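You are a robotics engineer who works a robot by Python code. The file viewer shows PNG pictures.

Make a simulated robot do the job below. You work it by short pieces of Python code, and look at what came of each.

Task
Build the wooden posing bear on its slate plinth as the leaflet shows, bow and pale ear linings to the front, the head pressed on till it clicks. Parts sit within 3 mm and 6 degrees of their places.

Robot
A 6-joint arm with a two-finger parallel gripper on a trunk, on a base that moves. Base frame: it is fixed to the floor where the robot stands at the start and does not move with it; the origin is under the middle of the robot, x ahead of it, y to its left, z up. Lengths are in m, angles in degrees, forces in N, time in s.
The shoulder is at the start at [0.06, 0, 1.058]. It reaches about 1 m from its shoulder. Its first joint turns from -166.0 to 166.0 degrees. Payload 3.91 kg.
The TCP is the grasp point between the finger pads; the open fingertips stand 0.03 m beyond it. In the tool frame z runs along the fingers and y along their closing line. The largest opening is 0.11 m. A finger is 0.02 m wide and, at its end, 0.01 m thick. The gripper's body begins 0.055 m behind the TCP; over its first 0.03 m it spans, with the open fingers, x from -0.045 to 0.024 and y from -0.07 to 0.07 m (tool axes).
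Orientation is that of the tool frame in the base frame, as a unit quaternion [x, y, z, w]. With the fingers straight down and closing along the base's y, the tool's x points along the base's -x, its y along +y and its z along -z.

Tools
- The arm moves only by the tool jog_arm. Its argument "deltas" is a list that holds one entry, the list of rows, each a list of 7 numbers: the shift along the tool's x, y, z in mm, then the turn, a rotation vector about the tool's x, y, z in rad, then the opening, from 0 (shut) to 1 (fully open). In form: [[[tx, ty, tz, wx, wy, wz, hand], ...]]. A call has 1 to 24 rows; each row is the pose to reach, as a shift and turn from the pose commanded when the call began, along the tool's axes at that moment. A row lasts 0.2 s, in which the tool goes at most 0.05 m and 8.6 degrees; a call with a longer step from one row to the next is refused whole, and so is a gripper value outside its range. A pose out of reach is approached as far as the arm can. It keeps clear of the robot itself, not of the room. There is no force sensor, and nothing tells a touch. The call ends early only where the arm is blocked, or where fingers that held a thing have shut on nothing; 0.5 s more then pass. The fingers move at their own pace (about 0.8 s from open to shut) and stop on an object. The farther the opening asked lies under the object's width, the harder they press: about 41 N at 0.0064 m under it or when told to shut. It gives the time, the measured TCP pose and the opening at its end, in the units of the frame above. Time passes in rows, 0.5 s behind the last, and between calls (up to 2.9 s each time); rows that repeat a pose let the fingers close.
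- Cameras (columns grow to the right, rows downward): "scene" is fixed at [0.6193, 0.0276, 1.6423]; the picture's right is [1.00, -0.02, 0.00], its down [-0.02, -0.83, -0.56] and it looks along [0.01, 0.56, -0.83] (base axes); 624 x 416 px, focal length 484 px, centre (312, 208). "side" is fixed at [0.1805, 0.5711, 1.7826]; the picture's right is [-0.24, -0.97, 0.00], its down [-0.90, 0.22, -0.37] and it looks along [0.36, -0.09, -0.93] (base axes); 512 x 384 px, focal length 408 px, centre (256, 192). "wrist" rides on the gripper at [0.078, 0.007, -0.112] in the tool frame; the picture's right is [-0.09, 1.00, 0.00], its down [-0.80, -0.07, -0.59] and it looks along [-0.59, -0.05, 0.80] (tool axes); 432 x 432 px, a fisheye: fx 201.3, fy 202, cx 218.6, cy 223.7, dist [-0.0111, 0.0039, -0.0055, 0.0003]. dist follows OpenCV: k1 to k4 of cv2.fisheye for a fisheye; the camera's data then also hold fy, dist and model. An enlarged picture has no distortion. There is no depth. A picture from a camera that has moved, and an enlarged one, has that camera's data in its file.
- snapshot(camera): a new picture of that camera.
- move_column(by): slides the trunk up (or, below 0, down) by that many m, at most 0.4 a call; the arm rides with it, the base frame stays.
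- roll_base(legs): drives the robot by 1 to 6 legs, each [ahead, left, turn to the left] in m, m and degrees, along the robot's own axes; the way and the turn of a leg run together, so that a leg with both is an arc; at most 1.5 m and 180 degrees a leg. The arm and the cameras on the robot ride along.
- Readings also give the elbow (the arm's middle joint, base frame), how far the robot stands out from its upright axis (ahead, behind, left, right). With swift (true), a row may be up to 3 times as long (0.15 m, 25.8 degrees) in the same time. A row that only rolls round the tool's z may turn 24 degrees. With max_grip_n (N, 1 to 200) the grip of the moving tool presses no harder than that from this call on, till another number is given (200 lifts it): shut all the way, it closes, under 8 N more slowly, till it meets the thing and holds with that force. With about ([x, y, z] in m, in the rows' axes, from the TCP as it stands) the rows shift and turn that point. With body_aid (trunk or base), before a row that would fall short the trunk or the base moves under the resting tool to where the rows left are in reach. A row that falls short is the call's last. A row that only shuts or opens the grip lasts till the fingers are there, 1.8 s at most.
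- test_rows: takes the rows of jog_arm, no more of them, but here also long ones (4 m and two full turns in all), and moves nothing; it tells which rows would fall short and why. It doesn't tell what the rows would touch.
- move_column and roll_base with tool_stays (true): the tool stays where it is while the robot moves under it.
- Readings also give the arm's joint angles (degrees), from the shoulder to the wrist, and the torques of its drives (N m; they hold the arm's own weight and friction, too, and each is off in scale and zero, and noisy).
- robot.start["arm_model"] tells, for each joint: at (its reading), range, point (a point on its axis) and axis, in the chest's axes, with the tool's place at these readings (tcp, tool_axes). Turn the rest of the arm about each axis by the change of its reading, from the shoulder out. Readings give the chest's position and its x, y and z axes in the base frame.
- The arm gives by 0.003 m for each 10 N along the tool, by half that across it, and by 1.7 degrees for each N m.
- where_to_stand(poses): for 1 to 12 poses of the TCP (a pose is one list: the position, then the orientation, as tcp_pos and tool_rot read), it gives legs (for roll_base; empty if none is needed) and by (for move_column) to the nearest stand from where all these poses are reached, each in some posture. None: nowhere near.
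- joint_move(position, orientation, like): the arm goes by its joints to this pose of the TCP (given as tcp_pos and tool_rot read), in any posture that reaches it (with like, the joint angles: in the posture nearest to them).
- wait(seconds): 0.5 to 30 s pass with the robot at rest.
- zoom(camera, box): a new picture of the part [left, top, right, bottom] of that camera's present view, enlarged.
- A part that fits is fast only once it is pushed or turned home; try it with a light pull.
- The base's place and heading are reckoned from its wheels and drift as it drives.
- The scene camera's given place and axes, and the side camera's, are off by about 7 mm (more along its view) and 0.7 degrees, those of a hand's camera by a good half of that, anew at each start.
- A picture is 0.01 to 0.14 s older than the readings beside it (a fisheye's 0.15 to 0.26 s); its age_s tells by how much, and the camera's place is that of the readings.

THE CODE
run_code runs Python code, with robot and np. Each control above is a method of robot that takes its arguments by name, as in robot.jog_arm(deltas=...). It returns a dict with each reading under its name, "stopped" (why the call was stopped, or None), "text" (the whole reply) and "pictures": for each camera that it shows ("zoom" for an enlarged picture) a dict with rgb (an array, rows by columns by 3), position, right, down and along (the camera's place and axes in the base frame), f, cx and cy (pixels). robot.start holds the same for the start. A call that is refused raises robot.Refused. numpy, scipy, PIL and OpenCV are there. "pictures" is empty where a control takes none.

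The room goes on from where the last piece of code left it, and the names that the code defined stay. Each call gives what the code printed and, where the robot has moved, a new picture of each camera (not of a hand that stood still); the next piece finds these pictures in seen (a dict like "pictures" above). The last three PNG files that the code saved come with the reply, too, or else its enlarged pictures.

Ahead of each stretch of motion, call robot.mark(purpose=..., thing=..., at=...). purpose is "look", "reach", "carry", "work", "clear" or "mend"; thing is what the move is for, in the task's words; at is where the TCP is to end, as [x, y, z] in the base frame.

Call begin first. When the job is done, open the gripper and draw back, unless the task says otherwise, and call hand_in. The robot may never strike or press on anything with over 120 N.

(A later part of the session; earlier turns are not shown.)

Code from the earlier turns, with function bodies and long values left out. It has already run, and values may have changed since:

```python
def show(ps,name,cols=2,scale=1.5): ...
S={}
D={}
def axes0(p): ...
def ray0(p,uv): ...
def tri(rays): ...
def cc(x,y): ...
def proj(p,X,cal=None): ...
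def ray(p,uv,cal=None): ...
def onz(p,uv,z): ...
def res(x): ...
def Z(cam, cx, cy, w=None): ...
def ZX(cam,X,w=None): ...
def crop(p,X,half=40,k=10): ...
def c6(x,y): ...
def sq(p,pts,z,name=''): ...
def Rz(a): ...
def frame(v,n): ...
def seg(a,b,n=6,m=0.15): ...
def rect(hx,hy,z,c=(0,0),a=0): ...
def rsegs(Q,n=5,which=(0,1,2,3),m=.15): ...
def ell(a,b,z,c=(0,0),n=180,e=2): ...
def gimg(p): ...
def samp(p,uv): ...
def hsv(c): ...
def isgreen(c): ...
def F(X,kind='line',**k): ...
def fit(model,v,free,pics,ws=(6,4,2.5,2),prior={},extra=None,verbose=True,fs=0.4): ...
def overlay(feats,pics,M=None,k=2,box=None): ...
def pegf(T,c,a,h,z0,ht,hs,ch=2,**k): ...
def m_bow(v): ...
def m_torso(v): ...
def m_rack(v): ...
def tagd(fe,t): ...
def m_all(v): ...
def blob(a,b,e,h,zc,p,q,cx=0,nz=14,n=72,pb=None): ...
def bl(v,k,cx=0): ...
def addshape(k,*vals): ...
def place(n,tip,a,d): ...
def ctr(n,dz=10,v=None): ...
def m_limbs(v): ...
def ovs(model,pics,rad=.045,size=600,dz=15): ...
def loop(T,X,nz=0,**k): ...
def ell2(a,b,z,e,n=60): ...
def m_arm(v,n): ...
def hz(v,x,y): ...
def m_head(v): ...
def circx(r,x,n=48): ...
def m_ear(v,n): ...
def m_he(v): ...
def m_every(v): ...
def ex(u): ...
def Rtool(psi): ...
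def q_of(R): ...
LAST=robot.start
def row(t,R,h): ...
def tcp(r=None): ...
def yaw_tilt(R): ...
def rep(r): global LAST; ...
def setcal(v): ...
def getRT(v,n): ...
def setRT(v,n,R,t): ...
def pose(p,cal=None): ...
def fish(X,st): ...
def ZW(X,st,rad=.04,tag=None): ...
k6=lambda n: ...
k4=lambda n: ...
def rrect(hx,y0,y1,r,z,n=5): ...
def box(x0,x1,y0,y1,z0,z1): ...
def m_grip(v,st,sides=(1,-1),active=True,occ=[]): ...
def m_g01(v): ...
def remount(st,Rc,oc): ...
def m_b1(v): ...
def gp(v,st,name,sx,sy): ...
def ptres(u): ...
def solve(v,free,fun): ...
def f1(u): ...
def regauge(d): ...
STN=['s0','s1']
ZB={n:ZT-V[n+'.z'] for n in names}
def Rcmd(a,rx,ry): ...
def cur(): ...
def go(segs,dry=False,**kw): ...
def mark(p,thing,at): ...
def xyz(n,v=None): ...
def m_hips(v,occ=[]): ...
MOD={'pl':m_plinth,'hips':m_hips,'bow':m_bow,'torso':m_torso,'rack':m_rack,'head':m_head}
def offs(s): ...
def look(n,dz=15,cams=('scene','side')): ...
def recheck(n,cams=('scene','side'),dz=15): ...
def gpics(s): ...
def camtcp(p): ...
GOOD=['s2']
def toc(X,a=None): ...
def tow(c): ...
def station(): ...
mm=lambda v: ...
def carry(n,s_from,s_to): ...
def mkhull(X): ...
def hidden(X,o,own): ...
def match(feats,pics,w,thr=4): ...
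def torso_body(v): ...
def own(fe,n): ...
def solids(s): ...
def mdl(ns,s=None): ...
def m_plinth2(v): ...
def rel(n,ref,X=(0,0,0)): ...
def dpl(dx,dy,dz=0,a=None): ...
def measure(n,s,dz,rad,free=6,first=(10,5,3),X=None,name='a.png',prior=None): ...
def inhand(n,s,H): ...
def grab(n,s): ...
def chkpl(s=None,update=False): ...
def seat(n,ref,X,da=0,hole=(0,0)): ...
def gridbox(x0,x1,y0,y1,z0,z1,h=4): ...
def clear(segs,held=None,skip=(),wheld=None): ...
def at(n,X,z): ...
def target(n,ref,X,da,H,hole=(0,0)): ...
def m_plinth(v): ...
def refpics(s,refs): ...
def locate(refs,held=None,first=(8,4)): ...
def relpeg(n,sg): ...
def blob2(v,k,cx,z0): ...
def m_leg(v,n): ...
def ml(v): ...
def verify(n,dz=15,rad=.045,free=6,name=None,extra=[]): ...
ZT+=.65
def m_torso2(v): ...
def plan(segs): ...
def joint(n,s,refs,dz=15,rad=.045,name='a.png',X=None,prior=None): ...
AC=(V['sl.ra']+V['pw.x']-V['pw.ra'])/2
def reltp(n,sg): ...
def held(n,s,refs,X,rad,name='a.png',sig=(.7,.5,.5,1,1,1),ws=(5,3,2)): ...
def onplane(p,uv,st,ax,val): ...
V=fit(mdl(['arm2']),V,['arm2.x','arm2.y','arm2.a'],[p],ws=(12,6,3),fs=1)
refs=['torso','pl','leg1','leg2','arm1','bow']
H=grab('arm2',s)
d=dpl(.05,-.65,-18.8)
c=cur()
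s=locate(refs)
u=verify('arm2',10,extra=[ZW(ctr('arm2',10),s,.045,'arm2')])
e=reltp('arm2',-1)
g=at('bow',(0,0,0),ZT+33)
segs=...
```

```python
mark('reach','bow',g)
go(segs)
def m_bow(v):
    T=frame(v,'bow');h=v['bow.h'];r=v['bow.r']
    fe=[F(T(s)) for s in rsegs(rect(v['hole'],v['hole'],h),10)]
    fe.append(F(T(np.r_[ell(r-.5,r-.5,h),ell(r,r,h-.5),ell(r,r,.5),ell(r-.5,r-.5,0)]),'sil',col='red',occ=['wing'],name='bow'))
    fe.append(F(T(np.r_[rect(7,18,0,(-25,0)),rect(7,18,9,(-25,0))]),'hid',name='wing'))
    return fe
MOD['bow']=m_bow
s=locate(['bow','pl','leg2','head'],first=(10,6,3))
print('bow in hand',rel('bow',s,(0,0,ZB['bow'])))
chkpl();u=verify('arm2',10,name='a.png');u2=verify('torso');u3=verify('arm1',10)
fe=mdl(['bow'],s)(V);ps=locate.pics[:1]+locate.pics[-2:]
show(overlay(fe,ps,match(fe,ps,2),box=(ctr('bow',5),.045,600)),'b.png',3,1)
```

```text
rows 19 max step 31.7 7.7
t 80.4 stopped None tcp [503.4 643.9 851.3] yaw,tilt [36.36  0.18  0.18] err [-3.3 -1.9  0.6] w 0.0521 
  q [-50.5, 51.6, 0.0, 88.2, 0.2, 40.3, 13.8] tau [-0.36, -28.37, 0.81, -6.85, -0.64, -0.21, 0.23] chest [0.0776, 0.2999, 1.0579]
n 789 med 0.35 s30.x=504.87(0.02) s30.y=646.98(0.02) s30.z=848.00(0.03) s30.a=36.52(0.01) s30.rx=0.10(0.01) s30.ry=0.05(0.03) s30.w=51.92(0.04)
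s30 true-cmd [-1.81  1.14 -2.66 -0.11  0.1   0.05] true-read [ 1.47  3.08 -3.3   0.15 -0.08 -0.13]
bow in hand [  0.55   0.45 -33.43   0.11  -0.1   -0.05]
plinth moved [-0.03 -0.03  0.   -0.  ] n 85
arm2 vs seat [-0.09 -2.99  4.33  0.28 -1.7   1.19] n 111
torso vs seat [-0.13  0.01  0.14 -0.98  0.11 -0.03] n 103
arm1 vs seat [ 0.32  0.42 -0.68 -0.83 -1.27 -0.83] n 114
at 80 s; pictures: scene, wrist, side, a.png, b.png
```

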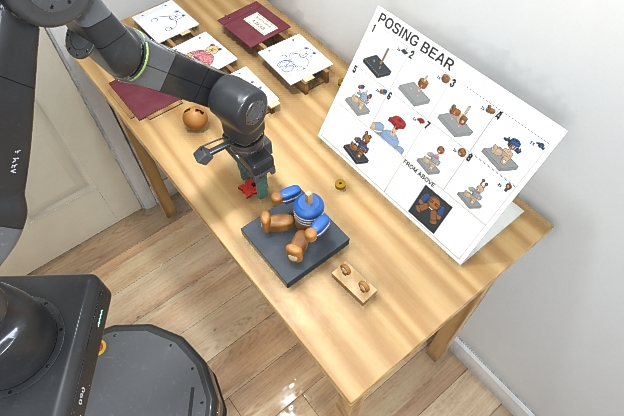

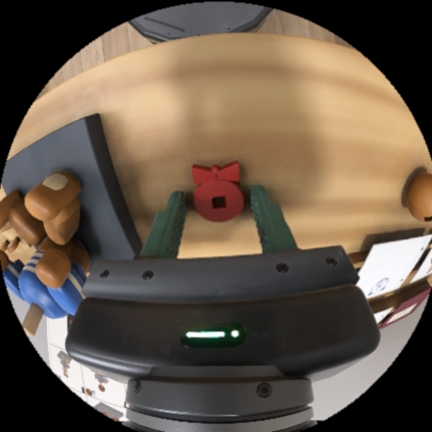

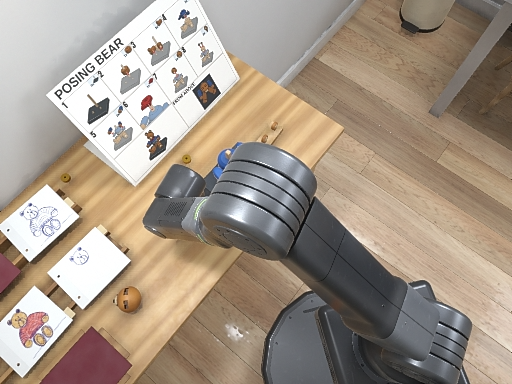

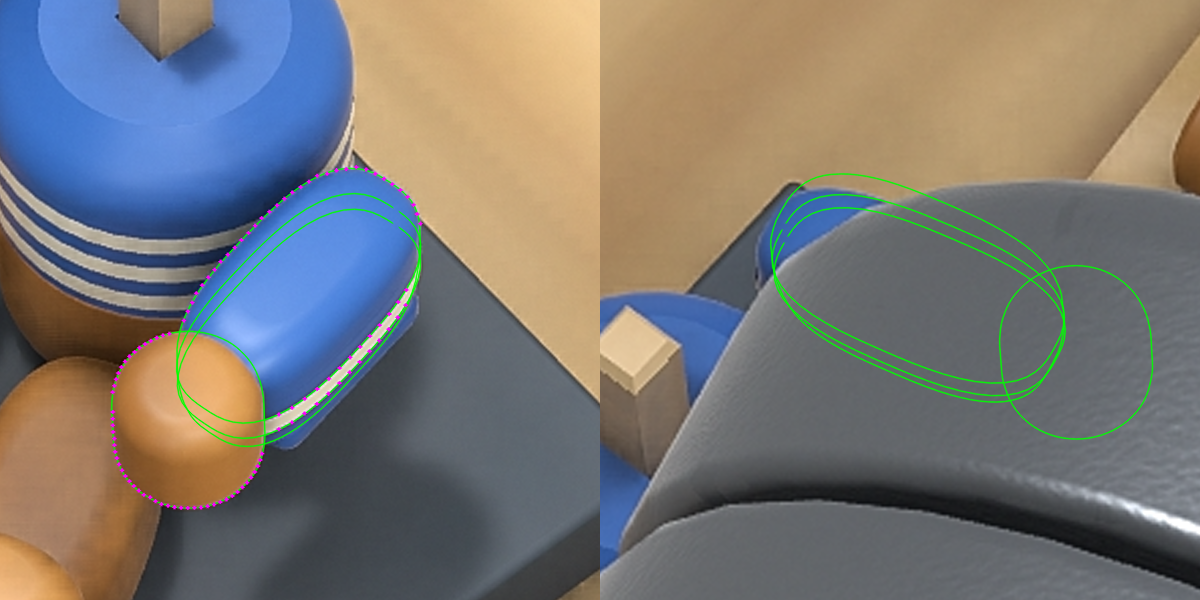

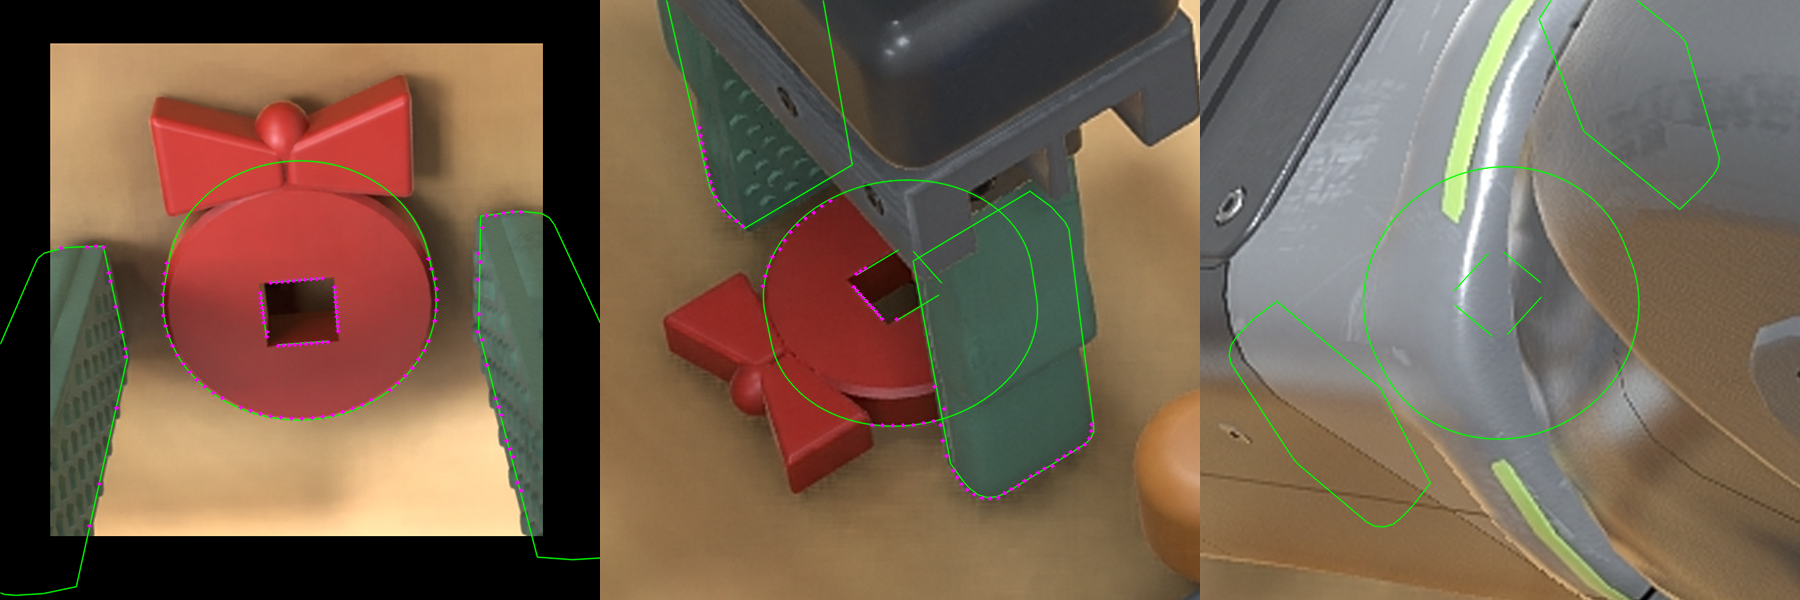

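```python
GOOD.append(s);H=grab('bow',s);H[1][1]=0;H[1][2]+=1;H=(np.eye(3),H[1])
V=fit(mdl(['torso','arm1','arm2']),V,[n+'.'+k for n in('torso','arm1','arm2') for k in 'xya'],look('torso',10,('scene',)),ws=(4,2))
c=cur()
go([(0,1,dict(z=c[2]-.7)),(1,2,dict(w=0))],max_grip_n=20)
g=target('bow','pl',[0,0,V['post.h']+6],0,H);print(g)
segs=[(0,7,dict(z=g[2]+14)),(2,10,dict(x=g[0],y=g[1],a=g[3])),(8,13,dict(z=g[2]))]
clear(segs,'bow',wheld=38)
assert LAST['width']>.035
mark('carry','bow onto the post',g-[0,0,33,0,0,0])
go(segs)
refs=['pl','leg1','leg2','arm1','arm2','ear1','ear2']
s=locate(refs,'bow');held('bow',s,refs,(0,0,5),.04,sig=(1,.5,1.5,2,2,2),ws=(8,5,3,2))
e=rel('bow','pl',(0,0,ZB['bow']));print('vs plinth',e,'in hand',rel('bow',s,(0,0,ZB['bow'])))
```

```text
n 330 med 0.15 torso.x=619.52(0.02) torso.y=537.37(0.02) torso.a=36.42(3.08) arm1.x=584.08(0.03) arm1.y=566.96(0.02) arm1.a=24.62(0.08) arm2.x=638.68(0.03) arm2.y=495.34(0.03) arm2.a=49.61(0.09)
rows 2 max step 0.7 0.0
t 81.7 stopped None tcp [504.6 645.2 851.3] yaw,tilt [36.36 -0.22  0.07] err [-2.1 -0.6  1.3] w 0.0389 
  q [-50.7, 51.6, 0.0, 88.3, -0.3, 40.1, 14.6] tau [-0.19, -28.25, 0.74, -6.51, -0.61, -0.29, 0.17] chest [0.0776, 0.2999, 1.0579]
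[619.5327 536.8113 982.079   37.2501   0.       0.    ]
clearances {('hand', 'table'): (2.3, 0.0), ('held', 'table'): (-0.5, 0.0), ('held', 'pl'): (11.6, 13.0)}
rows 13 max step 38.8 0.1
t 84.5 stopped None tcp [618.6 534.8 982.2] yaw,tilt [36.98 -0.22  0.07] err [-0.9 -2.   0.1] w 0.0389 
  q [-33.2, 41.4, 0.0, 79.0, -0.2, 59.5, -3.6] tau [-0.07, -27.56, 1.05, -9.8, -0.76, -0.19, 0.2] chest [0.078, 0.2994, 1.0579]
n 1809 med 0.24 s31.x=619.65(0.02) s31.y=537.59(0.02) s31.z=981.25(0.02) s31.a=37.02(0.00) s31.rx=-0.22(0.01) s31.ry=-0.10(0.01) s31.w=38.17(0.05)
s31 true-cmd [ 0.12  0.78 -0.83 -0.23 -0.22 -0.1 ] true-read [ 1.05  2.79 -0.95  0.04 -0.   -0.18]
n 2396 med 0.26 s31.x=619.62(0.02) s31.y=537.51(0.03) s31.z=981.27(0.02) s31.a=37.02(0.01) s31.rx=-0.20(0.01) s31.ry=-0.15(0.02) bow.x=620.13(0.05) bow.y=537.56(0.05) bow.z=949.81(0.08) bow.a=37.51(0.47) bow.rx=0.15(0.28) bow.ry=0.15(0.19)
s31 true-cmd [ 0.09  0.7  -0.81 -0.23 -0.2  -0.15] true-read [ 1.02  2.71 -0.93  0.04  0.02 -0.22]
vs plinth [  0.12  -0.48 110.     0.26   0.15   0.15] in hand [  0.35  -0.15 -32.08   0.49   0.35   0.29]
at 85 s; pictures: scene, wrist, side, a.png
```

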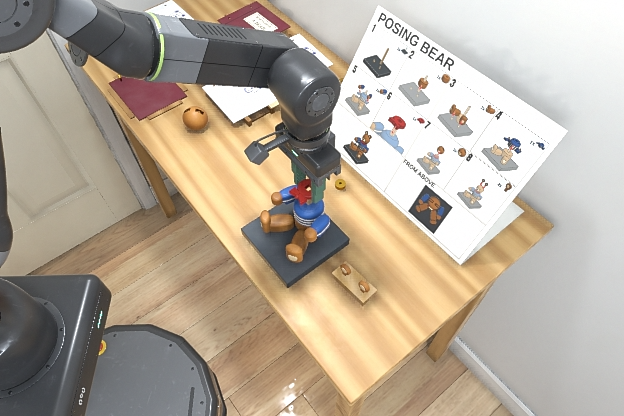

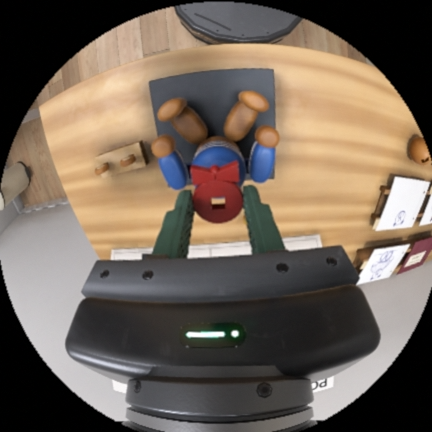

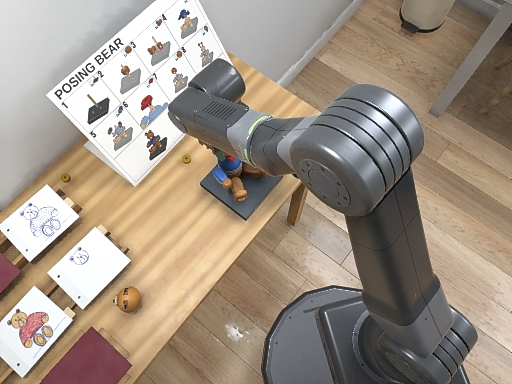

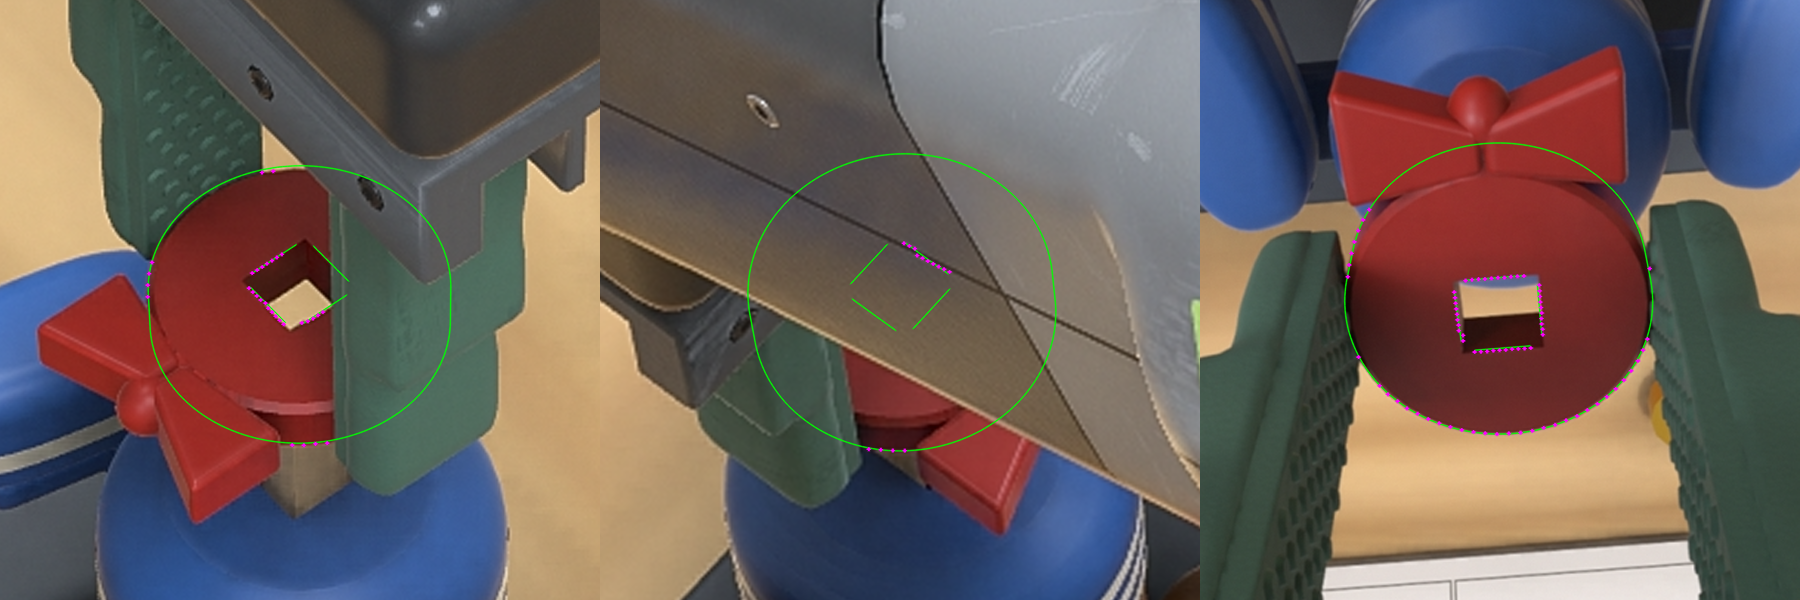

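```python
V['torso.a']=37.25
H=grab('bow',s);TT=V['torso.z']+V['torso.h']-V['pl.z'];print(TT)
c=cur();d=dpl(-.1,.4,-(108.9-TT+.2))
go([(0,2,dict(x=c[0]+d[0],y=c[1]+d[1],a=c[3]-.1)),(0,9,dict(z=c[2]+d[2]))])
s=locate(refs,'bow');held('bow',s,refs,(0,0,5),.04,ws=(4,3,2))
e=rel('bow','pl',(0,0,ZB['bow']));print('vs plinth',e,'in hand',rel('bow',s,(0,0,ZB['bow'])))
assert abs(e[2]-TT)<2.2
c=cur();mark('clear','bow',c)
go([(0,1,dict(w=48))])
s=locate(refs);seat('bow','pl',(0,0,TT));u=verify('bow',5,free=4,extra=[ZW(ctr('bow',5),s,.04,'bow')]);GOOD.append(s)
hp=recheck('head',dz=25)
```

```text
74.93613926690489
rows 9 max step 5.9 0.1
t 86.6 stopped None tcp [618.3 535.5 948.8] yaw,tilt [36.98 -0.18 -0.18] err [-0.9 -1.6  0.4] w 0.0389 
  q [-33.3, 44.1, 0.0, 80.7, -0.2, 54.9, -3.5] tau [-0.54, -26.16, 0.74, -7.07, -0.65, 0.64, 0.2] chest [0.0782, 0.2995, 1.0579]
n 2102 med 0.22 s32.x=619.15(0.01) s32.y=537.36(0.01) s32.z=947.39(0.01) s32.a=37.04(0.00) s32.rx=-0.20(0.01) s32.ry=-0.27(0.01) s32.w=37.84(0.04)
s32 true-cmd [-0.06  0.3  -1.   -0.11 -0.2  -0.27] true-read [ 0.85  1.86 -1.41  0.07 -0.01 -0.09]
n 2796 med 0.23 s32.x=619.12(0.02) s32.y=537.32(0.02) s32.z=947.43(0.02) s32.a=37.04(0.01) s32.rx=-0.19(0.01) s32.ry=-0.31(0.02) bow.x=619.53(0.07) bow.y=537.38(0.06) bow.z=916.24(0.11) bow.a=37.54(0.33) bow.rx=-0.07(0.27) bow.ry=-0.13(0.27)
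s32 true-cmd [-0.1   0.25 -0.96 -0.11 -0.19 -0.31] true-read [ 0.82  1.82 -1.37  0.06 -0.   -0.13]
vs plinth [-0.47 -0.27 76.44  0.29 -0.07 -0.13] in hand [  0.19  -0.09 -31.81   0.5    0.11   0.18]
rows 1 max step 0.0 0.0
t 87.6 stopped None tcp [618.6 533.3 948.8] yaw,tilt [36.94  0.11  0.33] err [-0.6 -3.8  0.4] w 0.0478 
  q [-33.1, 44.3, 0.0, 80.3, 0.1, 55.7, -3.9] tau [-0.08, -27.59, 0.85, -9.23, -0.8, -0.11, 0.2] chest [0.078, 0.2993, 1.0579]
n 2112 med 0.22 s33.x=618.99(0.01) s33.y=536.52(0.01) s33.z=946.13(0.01) s33.a=37.02(0.00) s33.rx=0.08(0.01) s33.ry=0.22(0.01) s33.w=46.86(0.04)
s33 true-cmd [-0.22 -0.54 -2.25 -0.13  0.08  0.22] true-read [ 0.39  3.22 -2.67  0.08 -0.03 -0.11]
bow vs seat [-0.19 -0.43 -0.38  0.7   0.    0.  ] n 72
head n 348 [-0.01  0.01  0.    0.07]
at 88 s; pictures: scene, wrist, side, a.png
```

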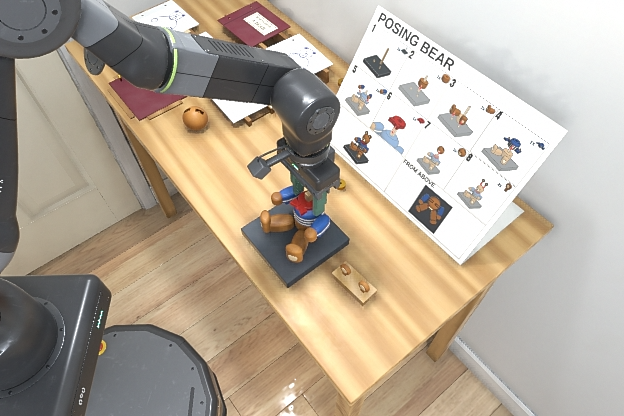

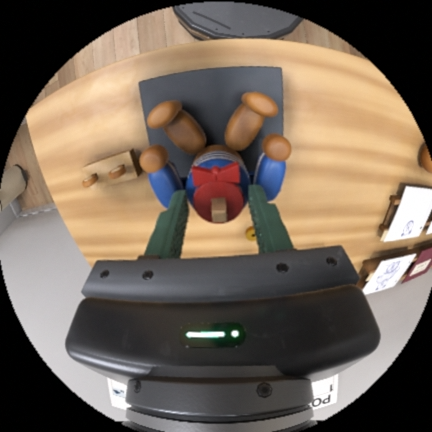

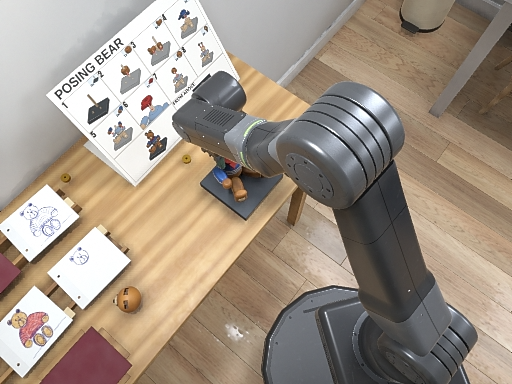

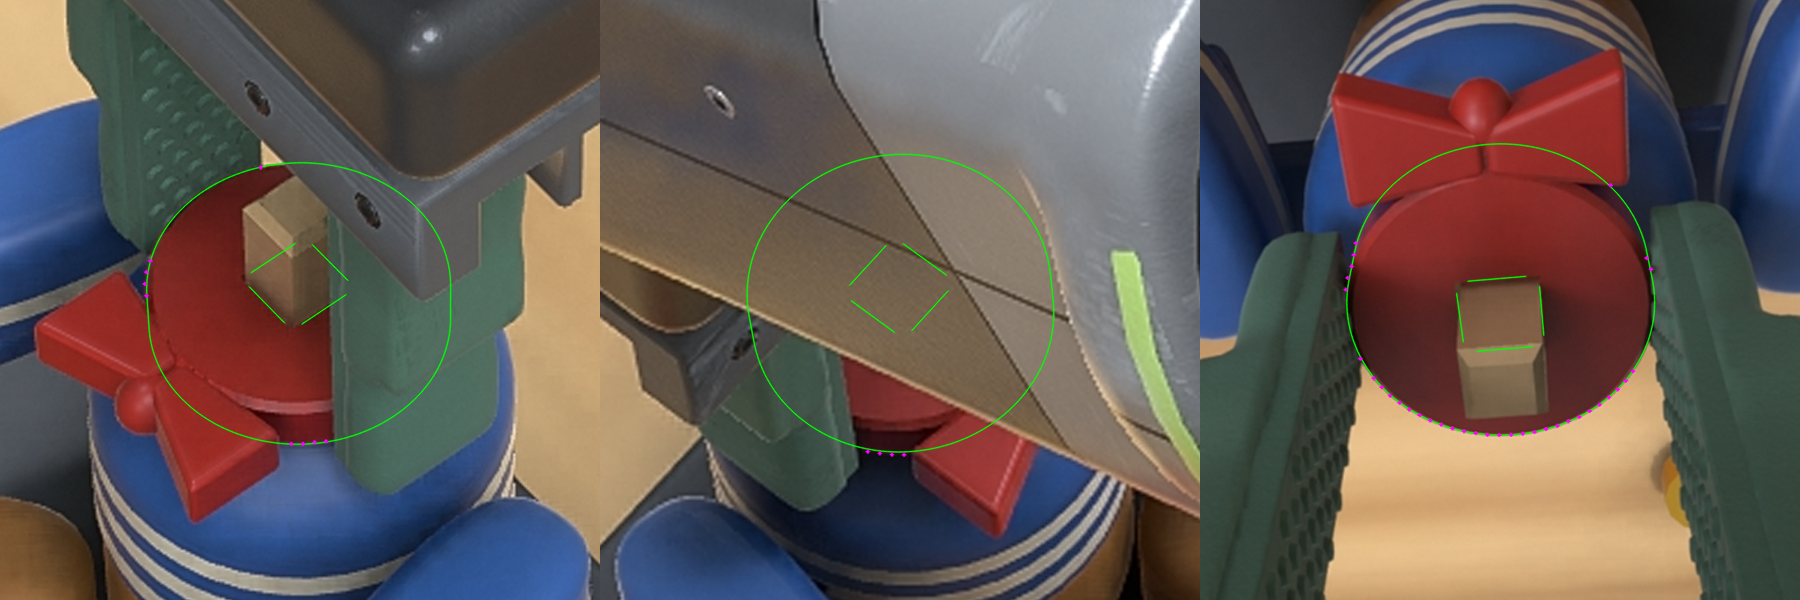

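```python
for k in k4('bow'): V[k]=u[k]
rc=tri([ray(S['head'],cc(360,782)),ray(D['head'],cc(1085,1166))]);print(rc, onz(S['head'],cc(360,782),(ZT+6)/1000),onz(S['head'],cc(58,932),(ZT+6)/1000),xyz('head'))
g=at('head',(0,0,0),ZT+40);print(g)
c=cur()
segs=[(0,4,dict(z=c[2]+45)),(2,17,dict(x=g[0],y=g[1])),(2,20,dict(a=V['head.a'],trap=2)),(4,9,dict(w=74)),(15,23,dict(z=g[2]))]
clear(segs);Q=go(segs,dry=True)
```

```text
(array([0.3204, 0.9047, 0.8165]), [np.float64(0.00013086986239894786), np.float64(0.0001308698623988885)]) [0.3218 0.9003 0.8206] [0.2497 0.8475 0.8206] [362.8076 831.4226 817.2097]
[366.2537 826.9906 857.9767]
clearances {('hand', 'bow'): (5.5, 0.0), ('hand', 'arm1'): (4.9, 0.0), ('hand', 'arm2'): (5.3, 0.0), ('hand', 'torso'): (6.1, 0.0), ('hand', 'head'): (9.5, 21.25), ('hand', 'paper'): (14.0, 23.0), ('hand', 'table'): (9.7, 23.0)}
rows 23 max step 40.2 8.4
[[619.2 537.1 955.   37.2   0.    0.   48. ]
 [619.2 537.1 970.9  37.2   0.    0.   48. ]
 [616.5 540.2 986.8  35.    0.    0.   48. ]
 [608.3 549.6 993.4  28.7   0.    0.   48. ]
 [595.1 564.8 993.4  20.3   0.    0.   50.5]
 [577.4 585.  993.4  11.9   0.    0.   57. ]
 [556.  609.5 993.4   3.5   0.    0.   65. ]
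 [531.8 637.2 993.4  -5.    0.    0.   71.5]
 [506.  666.9 993.4 -13.4   0.    0.   74. ]
 [479.5 697.2 993.4 -21.8   0.    0.   74. ]
 [453.6 726.8 993.4 -30.2   0.    0.   74. ]
 [429.5 754.5 993.4 -38.7   0.    0.   74. ]
 [408.1 779.  993.4 -47.1   0.    0.   74. ]
 [390.4 799.3 993.4 -55.5   0.    0.   74. ]
 [377.2 814.5 993.4 -63.9   0.    0.   74. ]
 [369.  823.8 988.2 -72.4   0.    0.   74. ]
 [366.3 827.  973.6 -80.8   0.    0.   74. ]
 [366.3 827.  951.6 -89.2   0.    0.   74. ]
 [366.3 827.  925.7 -95.5   0.    0.   74. ]
 [366.3 827.  899.8 -97.6   0.    0.   74. ]
 [366.3 827.  877.8 -97.6   0.    0.   74. ]
 [366.3 827.  863.1 -97.6   0.    0.   74. ]
 [366.3 827.  858.  -97.6   0.    0.   74. ]]
every row is in reach
at 88 s; pictures: scene, wrist, side
```

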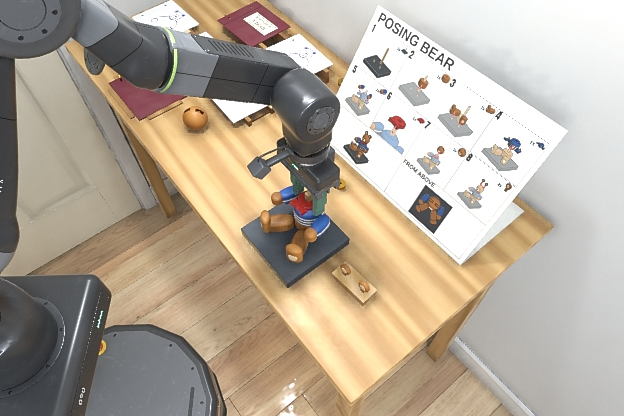

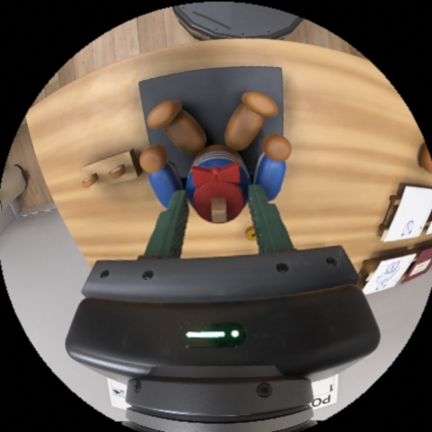

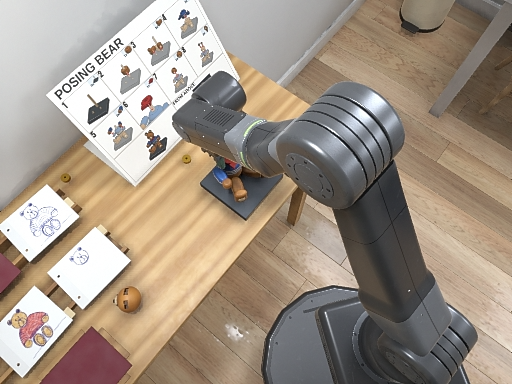

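```python
mark('reach','head',g)
go([(0,4,dict(z=c[2]+45)),(2,17,dict(x=g[0],y=g[1])),(2,20,dict(a=V['head.a'],trap=2)),(4,9,dict(w=74)),(13,22,dict(z=g[2]+4)),(19,24,dict(z=g[2]))])
s=locate(['head'],first=(12,6,3))
print('head in hand',rel('head',s,(0,0,ZB['head'])))
chkpl()
for n,dz in(('bow',5),('arm1',10),('arm2',10),('torso',15),('leg1',15),('leg2',15)):
    u=verify(n,dz,free=4 if n in('bow','torso') else 6)
    if max(abs(u[k]-V[k]) for k in k6(n)[:3])<1.2:
        for k in k6(n): V[k]=u[k]
fe=mdl(['head'],s)(V);ps=locate.pics
show(overlay(fe,ps,match(fe,ps,2),box=(ctr('head',20),.05,600)),'b.png',3,1)
show(look('torso',10),'a.png',2,1.4)
```

```text
rows 24 max step 40.2 8.4
t 93.3 stopped None tcp [364.3 825.4 858. ] yaw,tilt [-97.38   0.02  -0.32] err [-2.  -1.6  0. ] w 0.0742 
  q [-73.1, 56.4, 0.0, 74.4, -0.1, 49.3, 170.6] tau [-0.15, -31.66, 1.04, -8.67, -0.61, -0.29, 0.1] chest [0.077, 0.2996, 1.0584]
n 380 med 0.28 s34.x=361.80(0.02) s34.y=831.81(0.04) s34.z=854.10(0.04) s34.a=-97.23(0.05) s34.rx=0.20(0.05) s34.ry=-0.27(0.05) s34.w=73.75(0.04)
s34 true-cmd [-4.45  4.82 -3.88  0.41  0.2  -0.27] true-read [-2.5   6.41 -3.9   0.15  0.18  0.06]
head in hand [  0.08   0.91 -39.54  -0.41  -0.2    0.26]
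plinth moved [ 0.04 -0.06  0.   -0.03] n 208
bow vs seat [0.22 0.06 0.07 0.17 0.   0.  ] n 120
arm1 vs seat [-0.   -0.02 -0.02  0.11 -0.22  0.09] n 194
arm2 vs seat [ 0.21 -0.26  0.22 -0.17 -1.32 -0.01] n 228
torso vs seat [ 0.01 -0.03  0.05  3.49  0.    0.  ] n 156
leg1 vs seat [ 0.    0.01 -0.04  0.08  0.09 -0.14] n 183
leg2 vs seat [-0.05 -0.04 -0.03 -0.01  0.36 -0.02] n 199
at 93 s; pictures: scene, wrist, side, b.png, a.png
```

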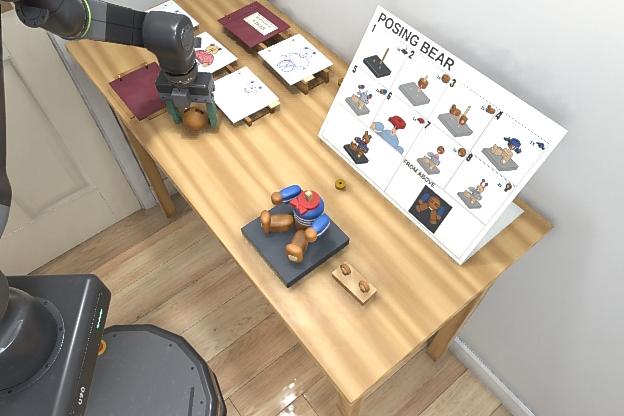

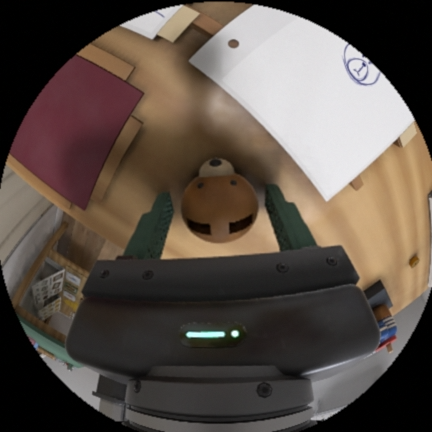

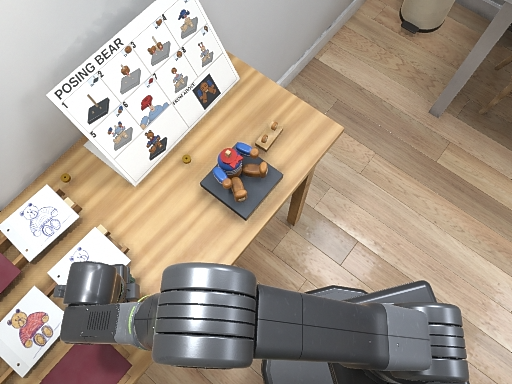

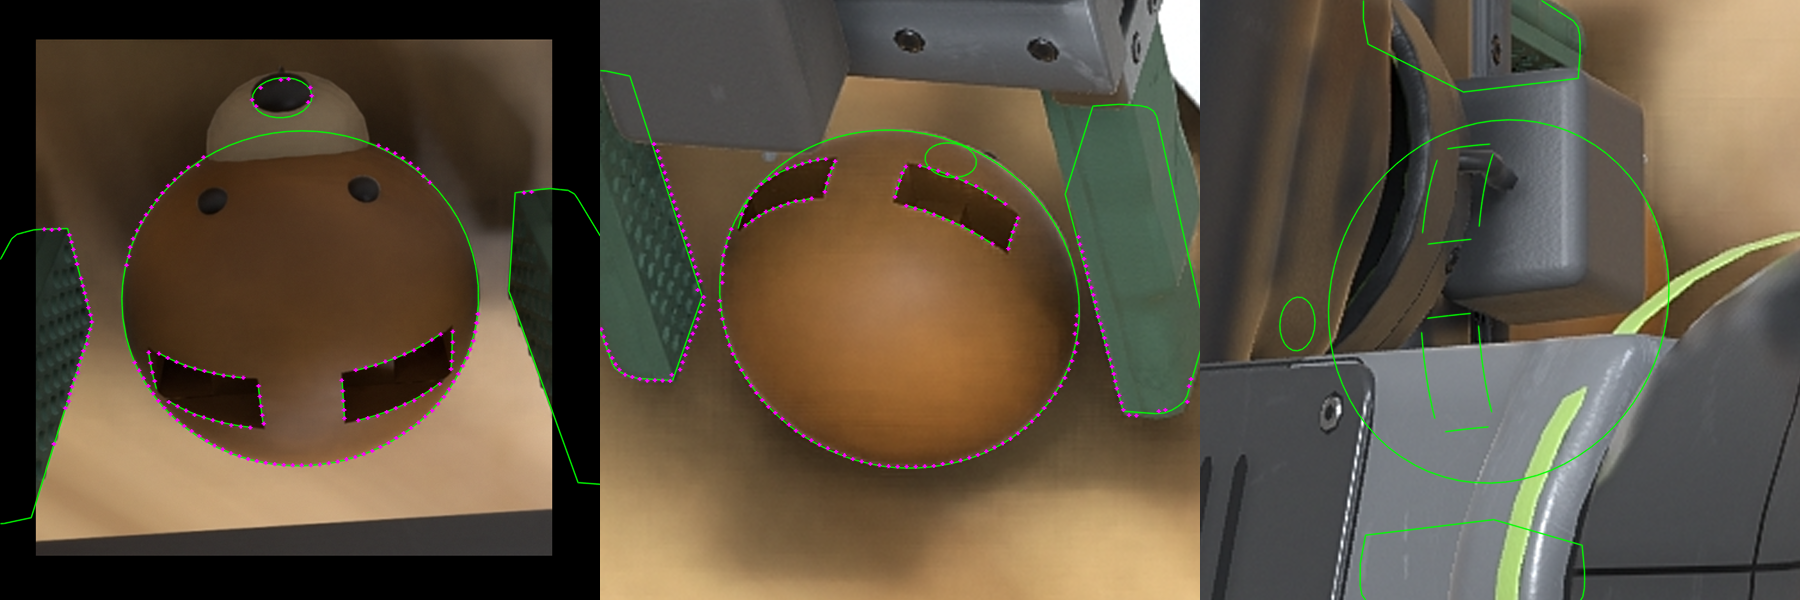

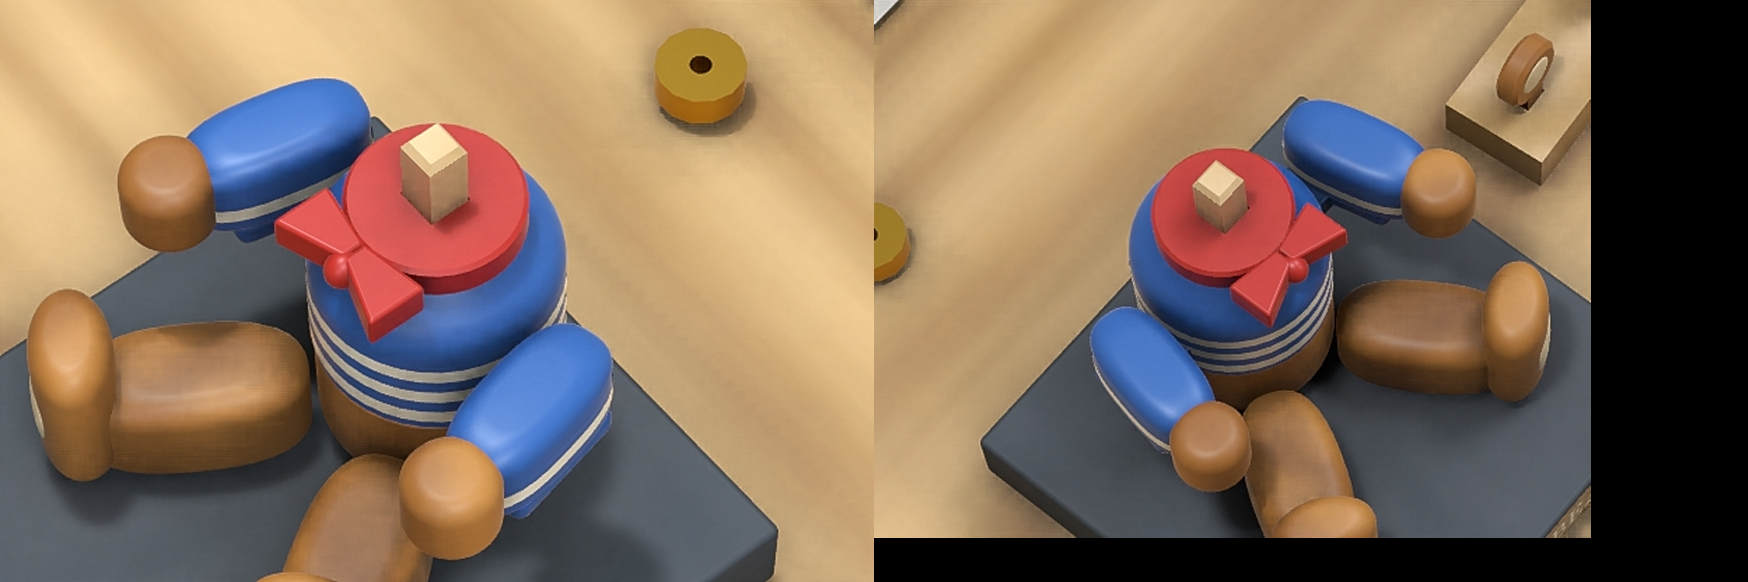

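```python
V['torso.a']=37.25
GOOD.append(s);H=grab('head',s);H[1][1]=0;H[1][2]+=.4;H=(Rz(-.3),H[1])
c=cur();d=dpl(0,.8,0,c[3])
go([(0,1,dict(x=c[0]+d[0],y=c[1]+d[1],w=66)),(1,2,dict(w=0))],max_grip_n=41)
s=station();inhand('head',s,H)
p=ZW(ctr('head',22),s,.042,'head');solids(s)
V=fit(mdl(['head']),V,k6('head'),[p],ws=(10,5,3),fs=1,prior={'head.z':(V['head.z'],.2)})
x=rel('head',s,(0,0,ZB['head']));print('head in hand',x)
assert max(abs(x[3:]))<3 and LAST['width']>.052
H=grab('head',s)
g=target('head','pl',[0,0,V['post.h']+6],0,H);print(g)
segs=[(0,8,dict(z=g[2]+16)),(2,18,dict(x=g[0],y=g[1])),(2,20,dict(a=g[3],trap=2)),(17,21,dict(z=g[2]+3)),(19,24,dict(z=g[2]))]
clear(segs,'head',wheld=55)
```

```text
rows 2 max step 0.8 0.0
t 94.9 stopped None tcp [366.7 824.5 857.9] yaw,tilt [-97.46   0.01  -0.16] err [-0.3 -2.4 -0.1] w 0.0559 
  q [-72.9, 56.4, 0.0, 74.6, 0.0, 49.1, 170.3] tau [0.07, -30.53, 1.04, -7.49, -0.64, -0.13, 0.2] chest [0.0769, 0.2996, 1.0584]
n 125 med 0.23 head.x=362.63(0.10) head.y=832.99(0.11) head.z=817.91(0.10) head.a=-97.97(0.15) head.rx=-0.28(0.16) head.ry=0.66(0.15)
head in hand [ -1.31  -0.17 -38.84  -0.33  -0.28   0.66]
[620.6438 537.6702 988.4672  37.5792   0.2767  -0.6666]
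clearances {('hand', 'table'): (9.2, 0.0), ('held', 'table'): (2.8, 0.0), ('held', 'pl'): (8.5, 24.0)}
at 95 s; pictures: scene, wrist, side, 598_zoom.png
```

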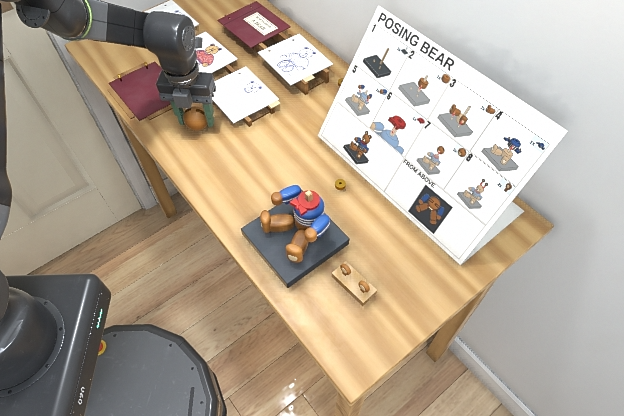

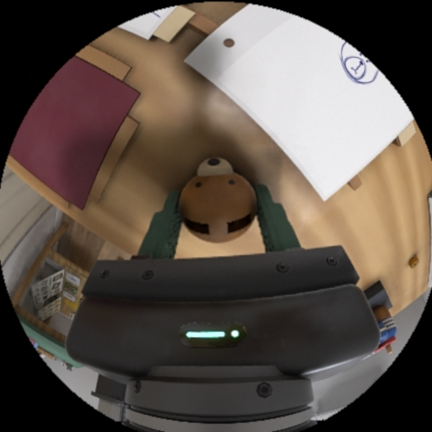

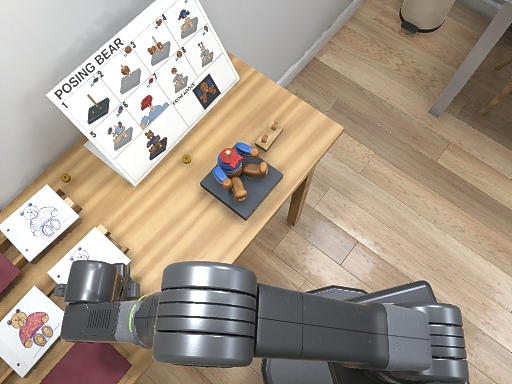

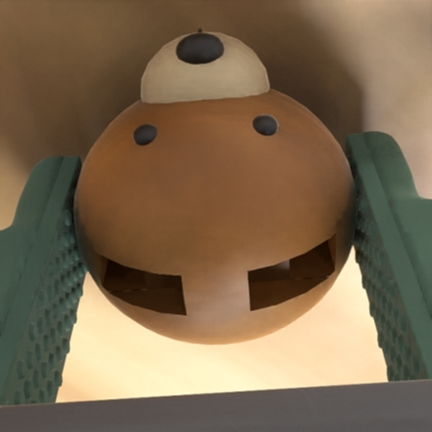

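```python
g=target('head','pl',[0,0,V['post.h']+6],0,(Rz(-.33),H[1]))
mark('carry','head onto the post',g-[0,0,25,0,0,0])
go([(0,8,dict(z=g[2]+16)),(2,18,dict(x=g[0],y=g[1])),(2,20,dict(a=g[3],trap=2)),(17,21,dict(z=g[2]+3)),(19,24,dict(z=g[2]))])
refs=['pl','leg1','leg2','arm1','arm2','ear1','ear2']
s=locate(refs,'head');held('head',s,refs,(0,0,22),.045,sig=(1,.5,1.5,2,2,2),ws=(8,5,3,2))
def relhead():
    e=rel('head','pl',(0,0,ZB['head']));print('vs plinth',e,'in hand',rel('head',STN[-1],(0,0,ZB['head'])));return e
e=relhead();BT=V['bow.z']+V['bow.h']-V['pl.z'];print('bow top',BT)
```

```text
rows 24 max step 37.5 8.5
t 100.4 stopped None tcp [618.2 536.3 988.8] yaw,tilt [37.34 -0.43  0.15] err [-2.7 -1.8  0.3] w 0.0559 
  q [-33.3, 41.0, 0.0, 78.5, -0.4, 60.5, -3.9] tau [-0.65, -27.66, 0.79, -10.1, -0.79, -0.25, 0.2] chest [0.0778, 0.2987, 1.0573]
n 1753 med 0.3 s36.x=621.64(0.02) s36.y=538.11(0.02) s36.z=985.63(0.02) s36.a=37.47(0.00) s36.rx=-0.33(0.01) s36.ry=0.02(0.02) s36.w=55.22(0.08)
s36 true-cmd [ 0.78  0.05 -2.82 -0.11 -0.33  0.02] true-read [ 3.44  1.81 -3.17  0.13  0.1  -0.12]
n 2367 med 0.31 s36.x=621.53(0.03) s36.y=538.02(0.03) s36.z=985.71(0.02) s36.a=37.46(0.01) s36.rx=-0.33(0.01) s36.ry=-0.05(0.02) head.x=620.70(0.06) head.y=537.09(0.06) head.z=949.85(0.08) head.a=37.36(0.09) head.rx=-0.53(0.10) head.ry=0.34(0.13)
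s36 true-cmd [ 0.66 -0.04 -2.75 -0.12 -0.33 -0.05] true-read [ 3.33  1.72 -3.09  0.12  0.1  -0.2 ]
vs plinth [  0.28  -1.23 108.02   0.11  -0.53   0.34] in hand [ -1.28  -0.03 -38.5   -0.1   -0.19   0.39]
bow top 83.84773454616243
at 100 s; pictures: scene, wrist, side, a.png
```

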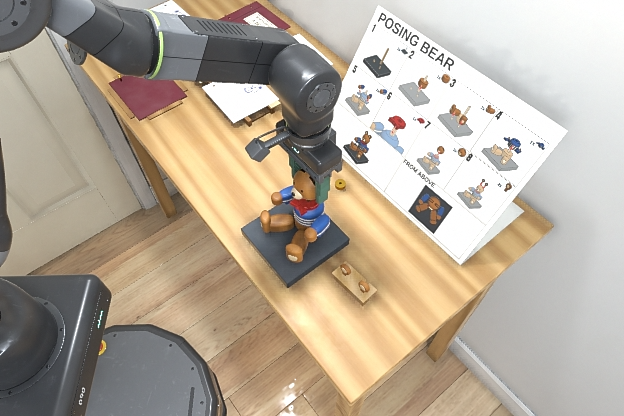

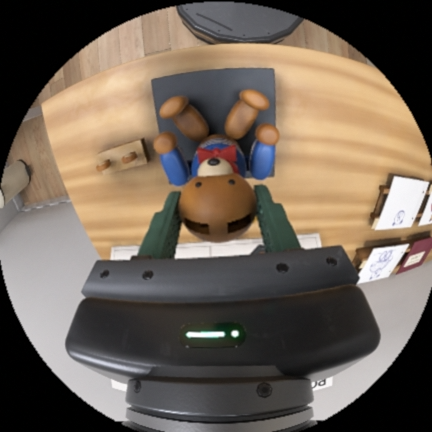

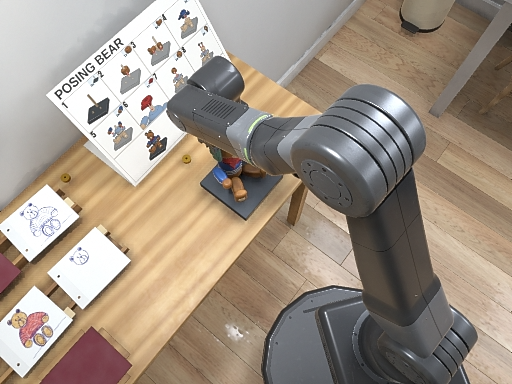

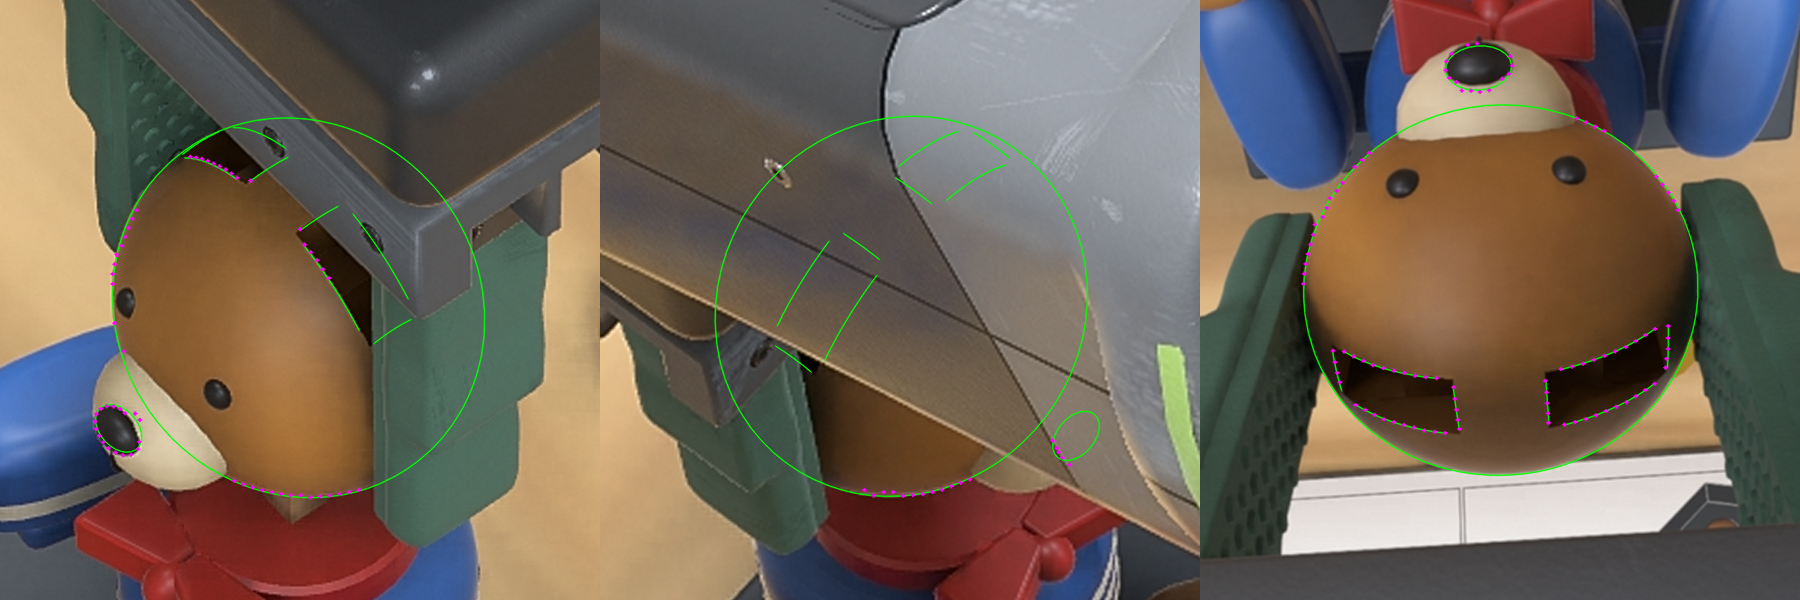

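```python
GOOD.append(s);H=grab('head',s)
c=cur();d=dpl(-.3,.95,-24.2)
go([(0,2,dict(x=c[0]+d[0],y=c[1]+d[1],a=c[3]-.1,rx=.25)),(0,9,dict(z=c[2]+d[2]))])
CSEAT=cur()
s=locate(refs,'head',first=(12,8,4));held('head',s,refs,(0,0,22),.045,sig=(1,.5,1.5,2,2,2),ws=(8,5,3,2));e=relhead()
```

```text
rows 9 max step 4.1 0.1
t 102.3 stopped None tcp [620.  536.3 969.8] yaw,tilt [37.34  0.15  0.07] err [-0.1 -2.3  5.2] w 0.0559 
  q [-33.1, 42.7, 0.0, 79.2, 0.3, 58.0, -4.5] tau [-0.7, -21.3, 0.77, -5.41, -0.16, 0.32, 0.16] chest [0.0775, 0.2985, 1.0575]
n 1939 med 0.27 s37.x=620.41(0.02) s37.y=538.35(0.02) s37.z=967.44(0.02) s37.a=37.49(0.00) s37.rx=0.27(0.01) s37.ry=-0.11(0.02) s37.w=55.35(0.06)
s37 true-cmd [ 0.34 -0.28  2.85  0.01  0.02 -0.11] true-read [ 0.41  2.05 -2.36  0.15  0.12 -0.19]
n 2604 med 0.27 s37.x=620.34(0.02) s37.y=538.23(0.02) s37.z=967.51(0.02) s37.a=37.48(0.01) s37.rx=0.29(0.01) s37.ry=-0.19(0.02) head.x=619.69(0.09) head.y=537.58(0.07) head.z=931.07(0.08) head.a=37.09(0.10) head.rx=-0.16(0.11) head.ry=0.39(0.14)
s37 true-cmd [ 0.28 -0.4   2.92  0.    0.04 -0.19] true-read [ 0.34  1.93 -2.29  0.14  0.15 -0.26]
vs plinth [-0.23 -0.22 89.24 -0.16 -0.16  0.39] in hand [ -1.06  -0.33 -39.08  -0.39  -0.45   0.58]
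at 102 s; pictures: scene, wrist, side, a.png
```

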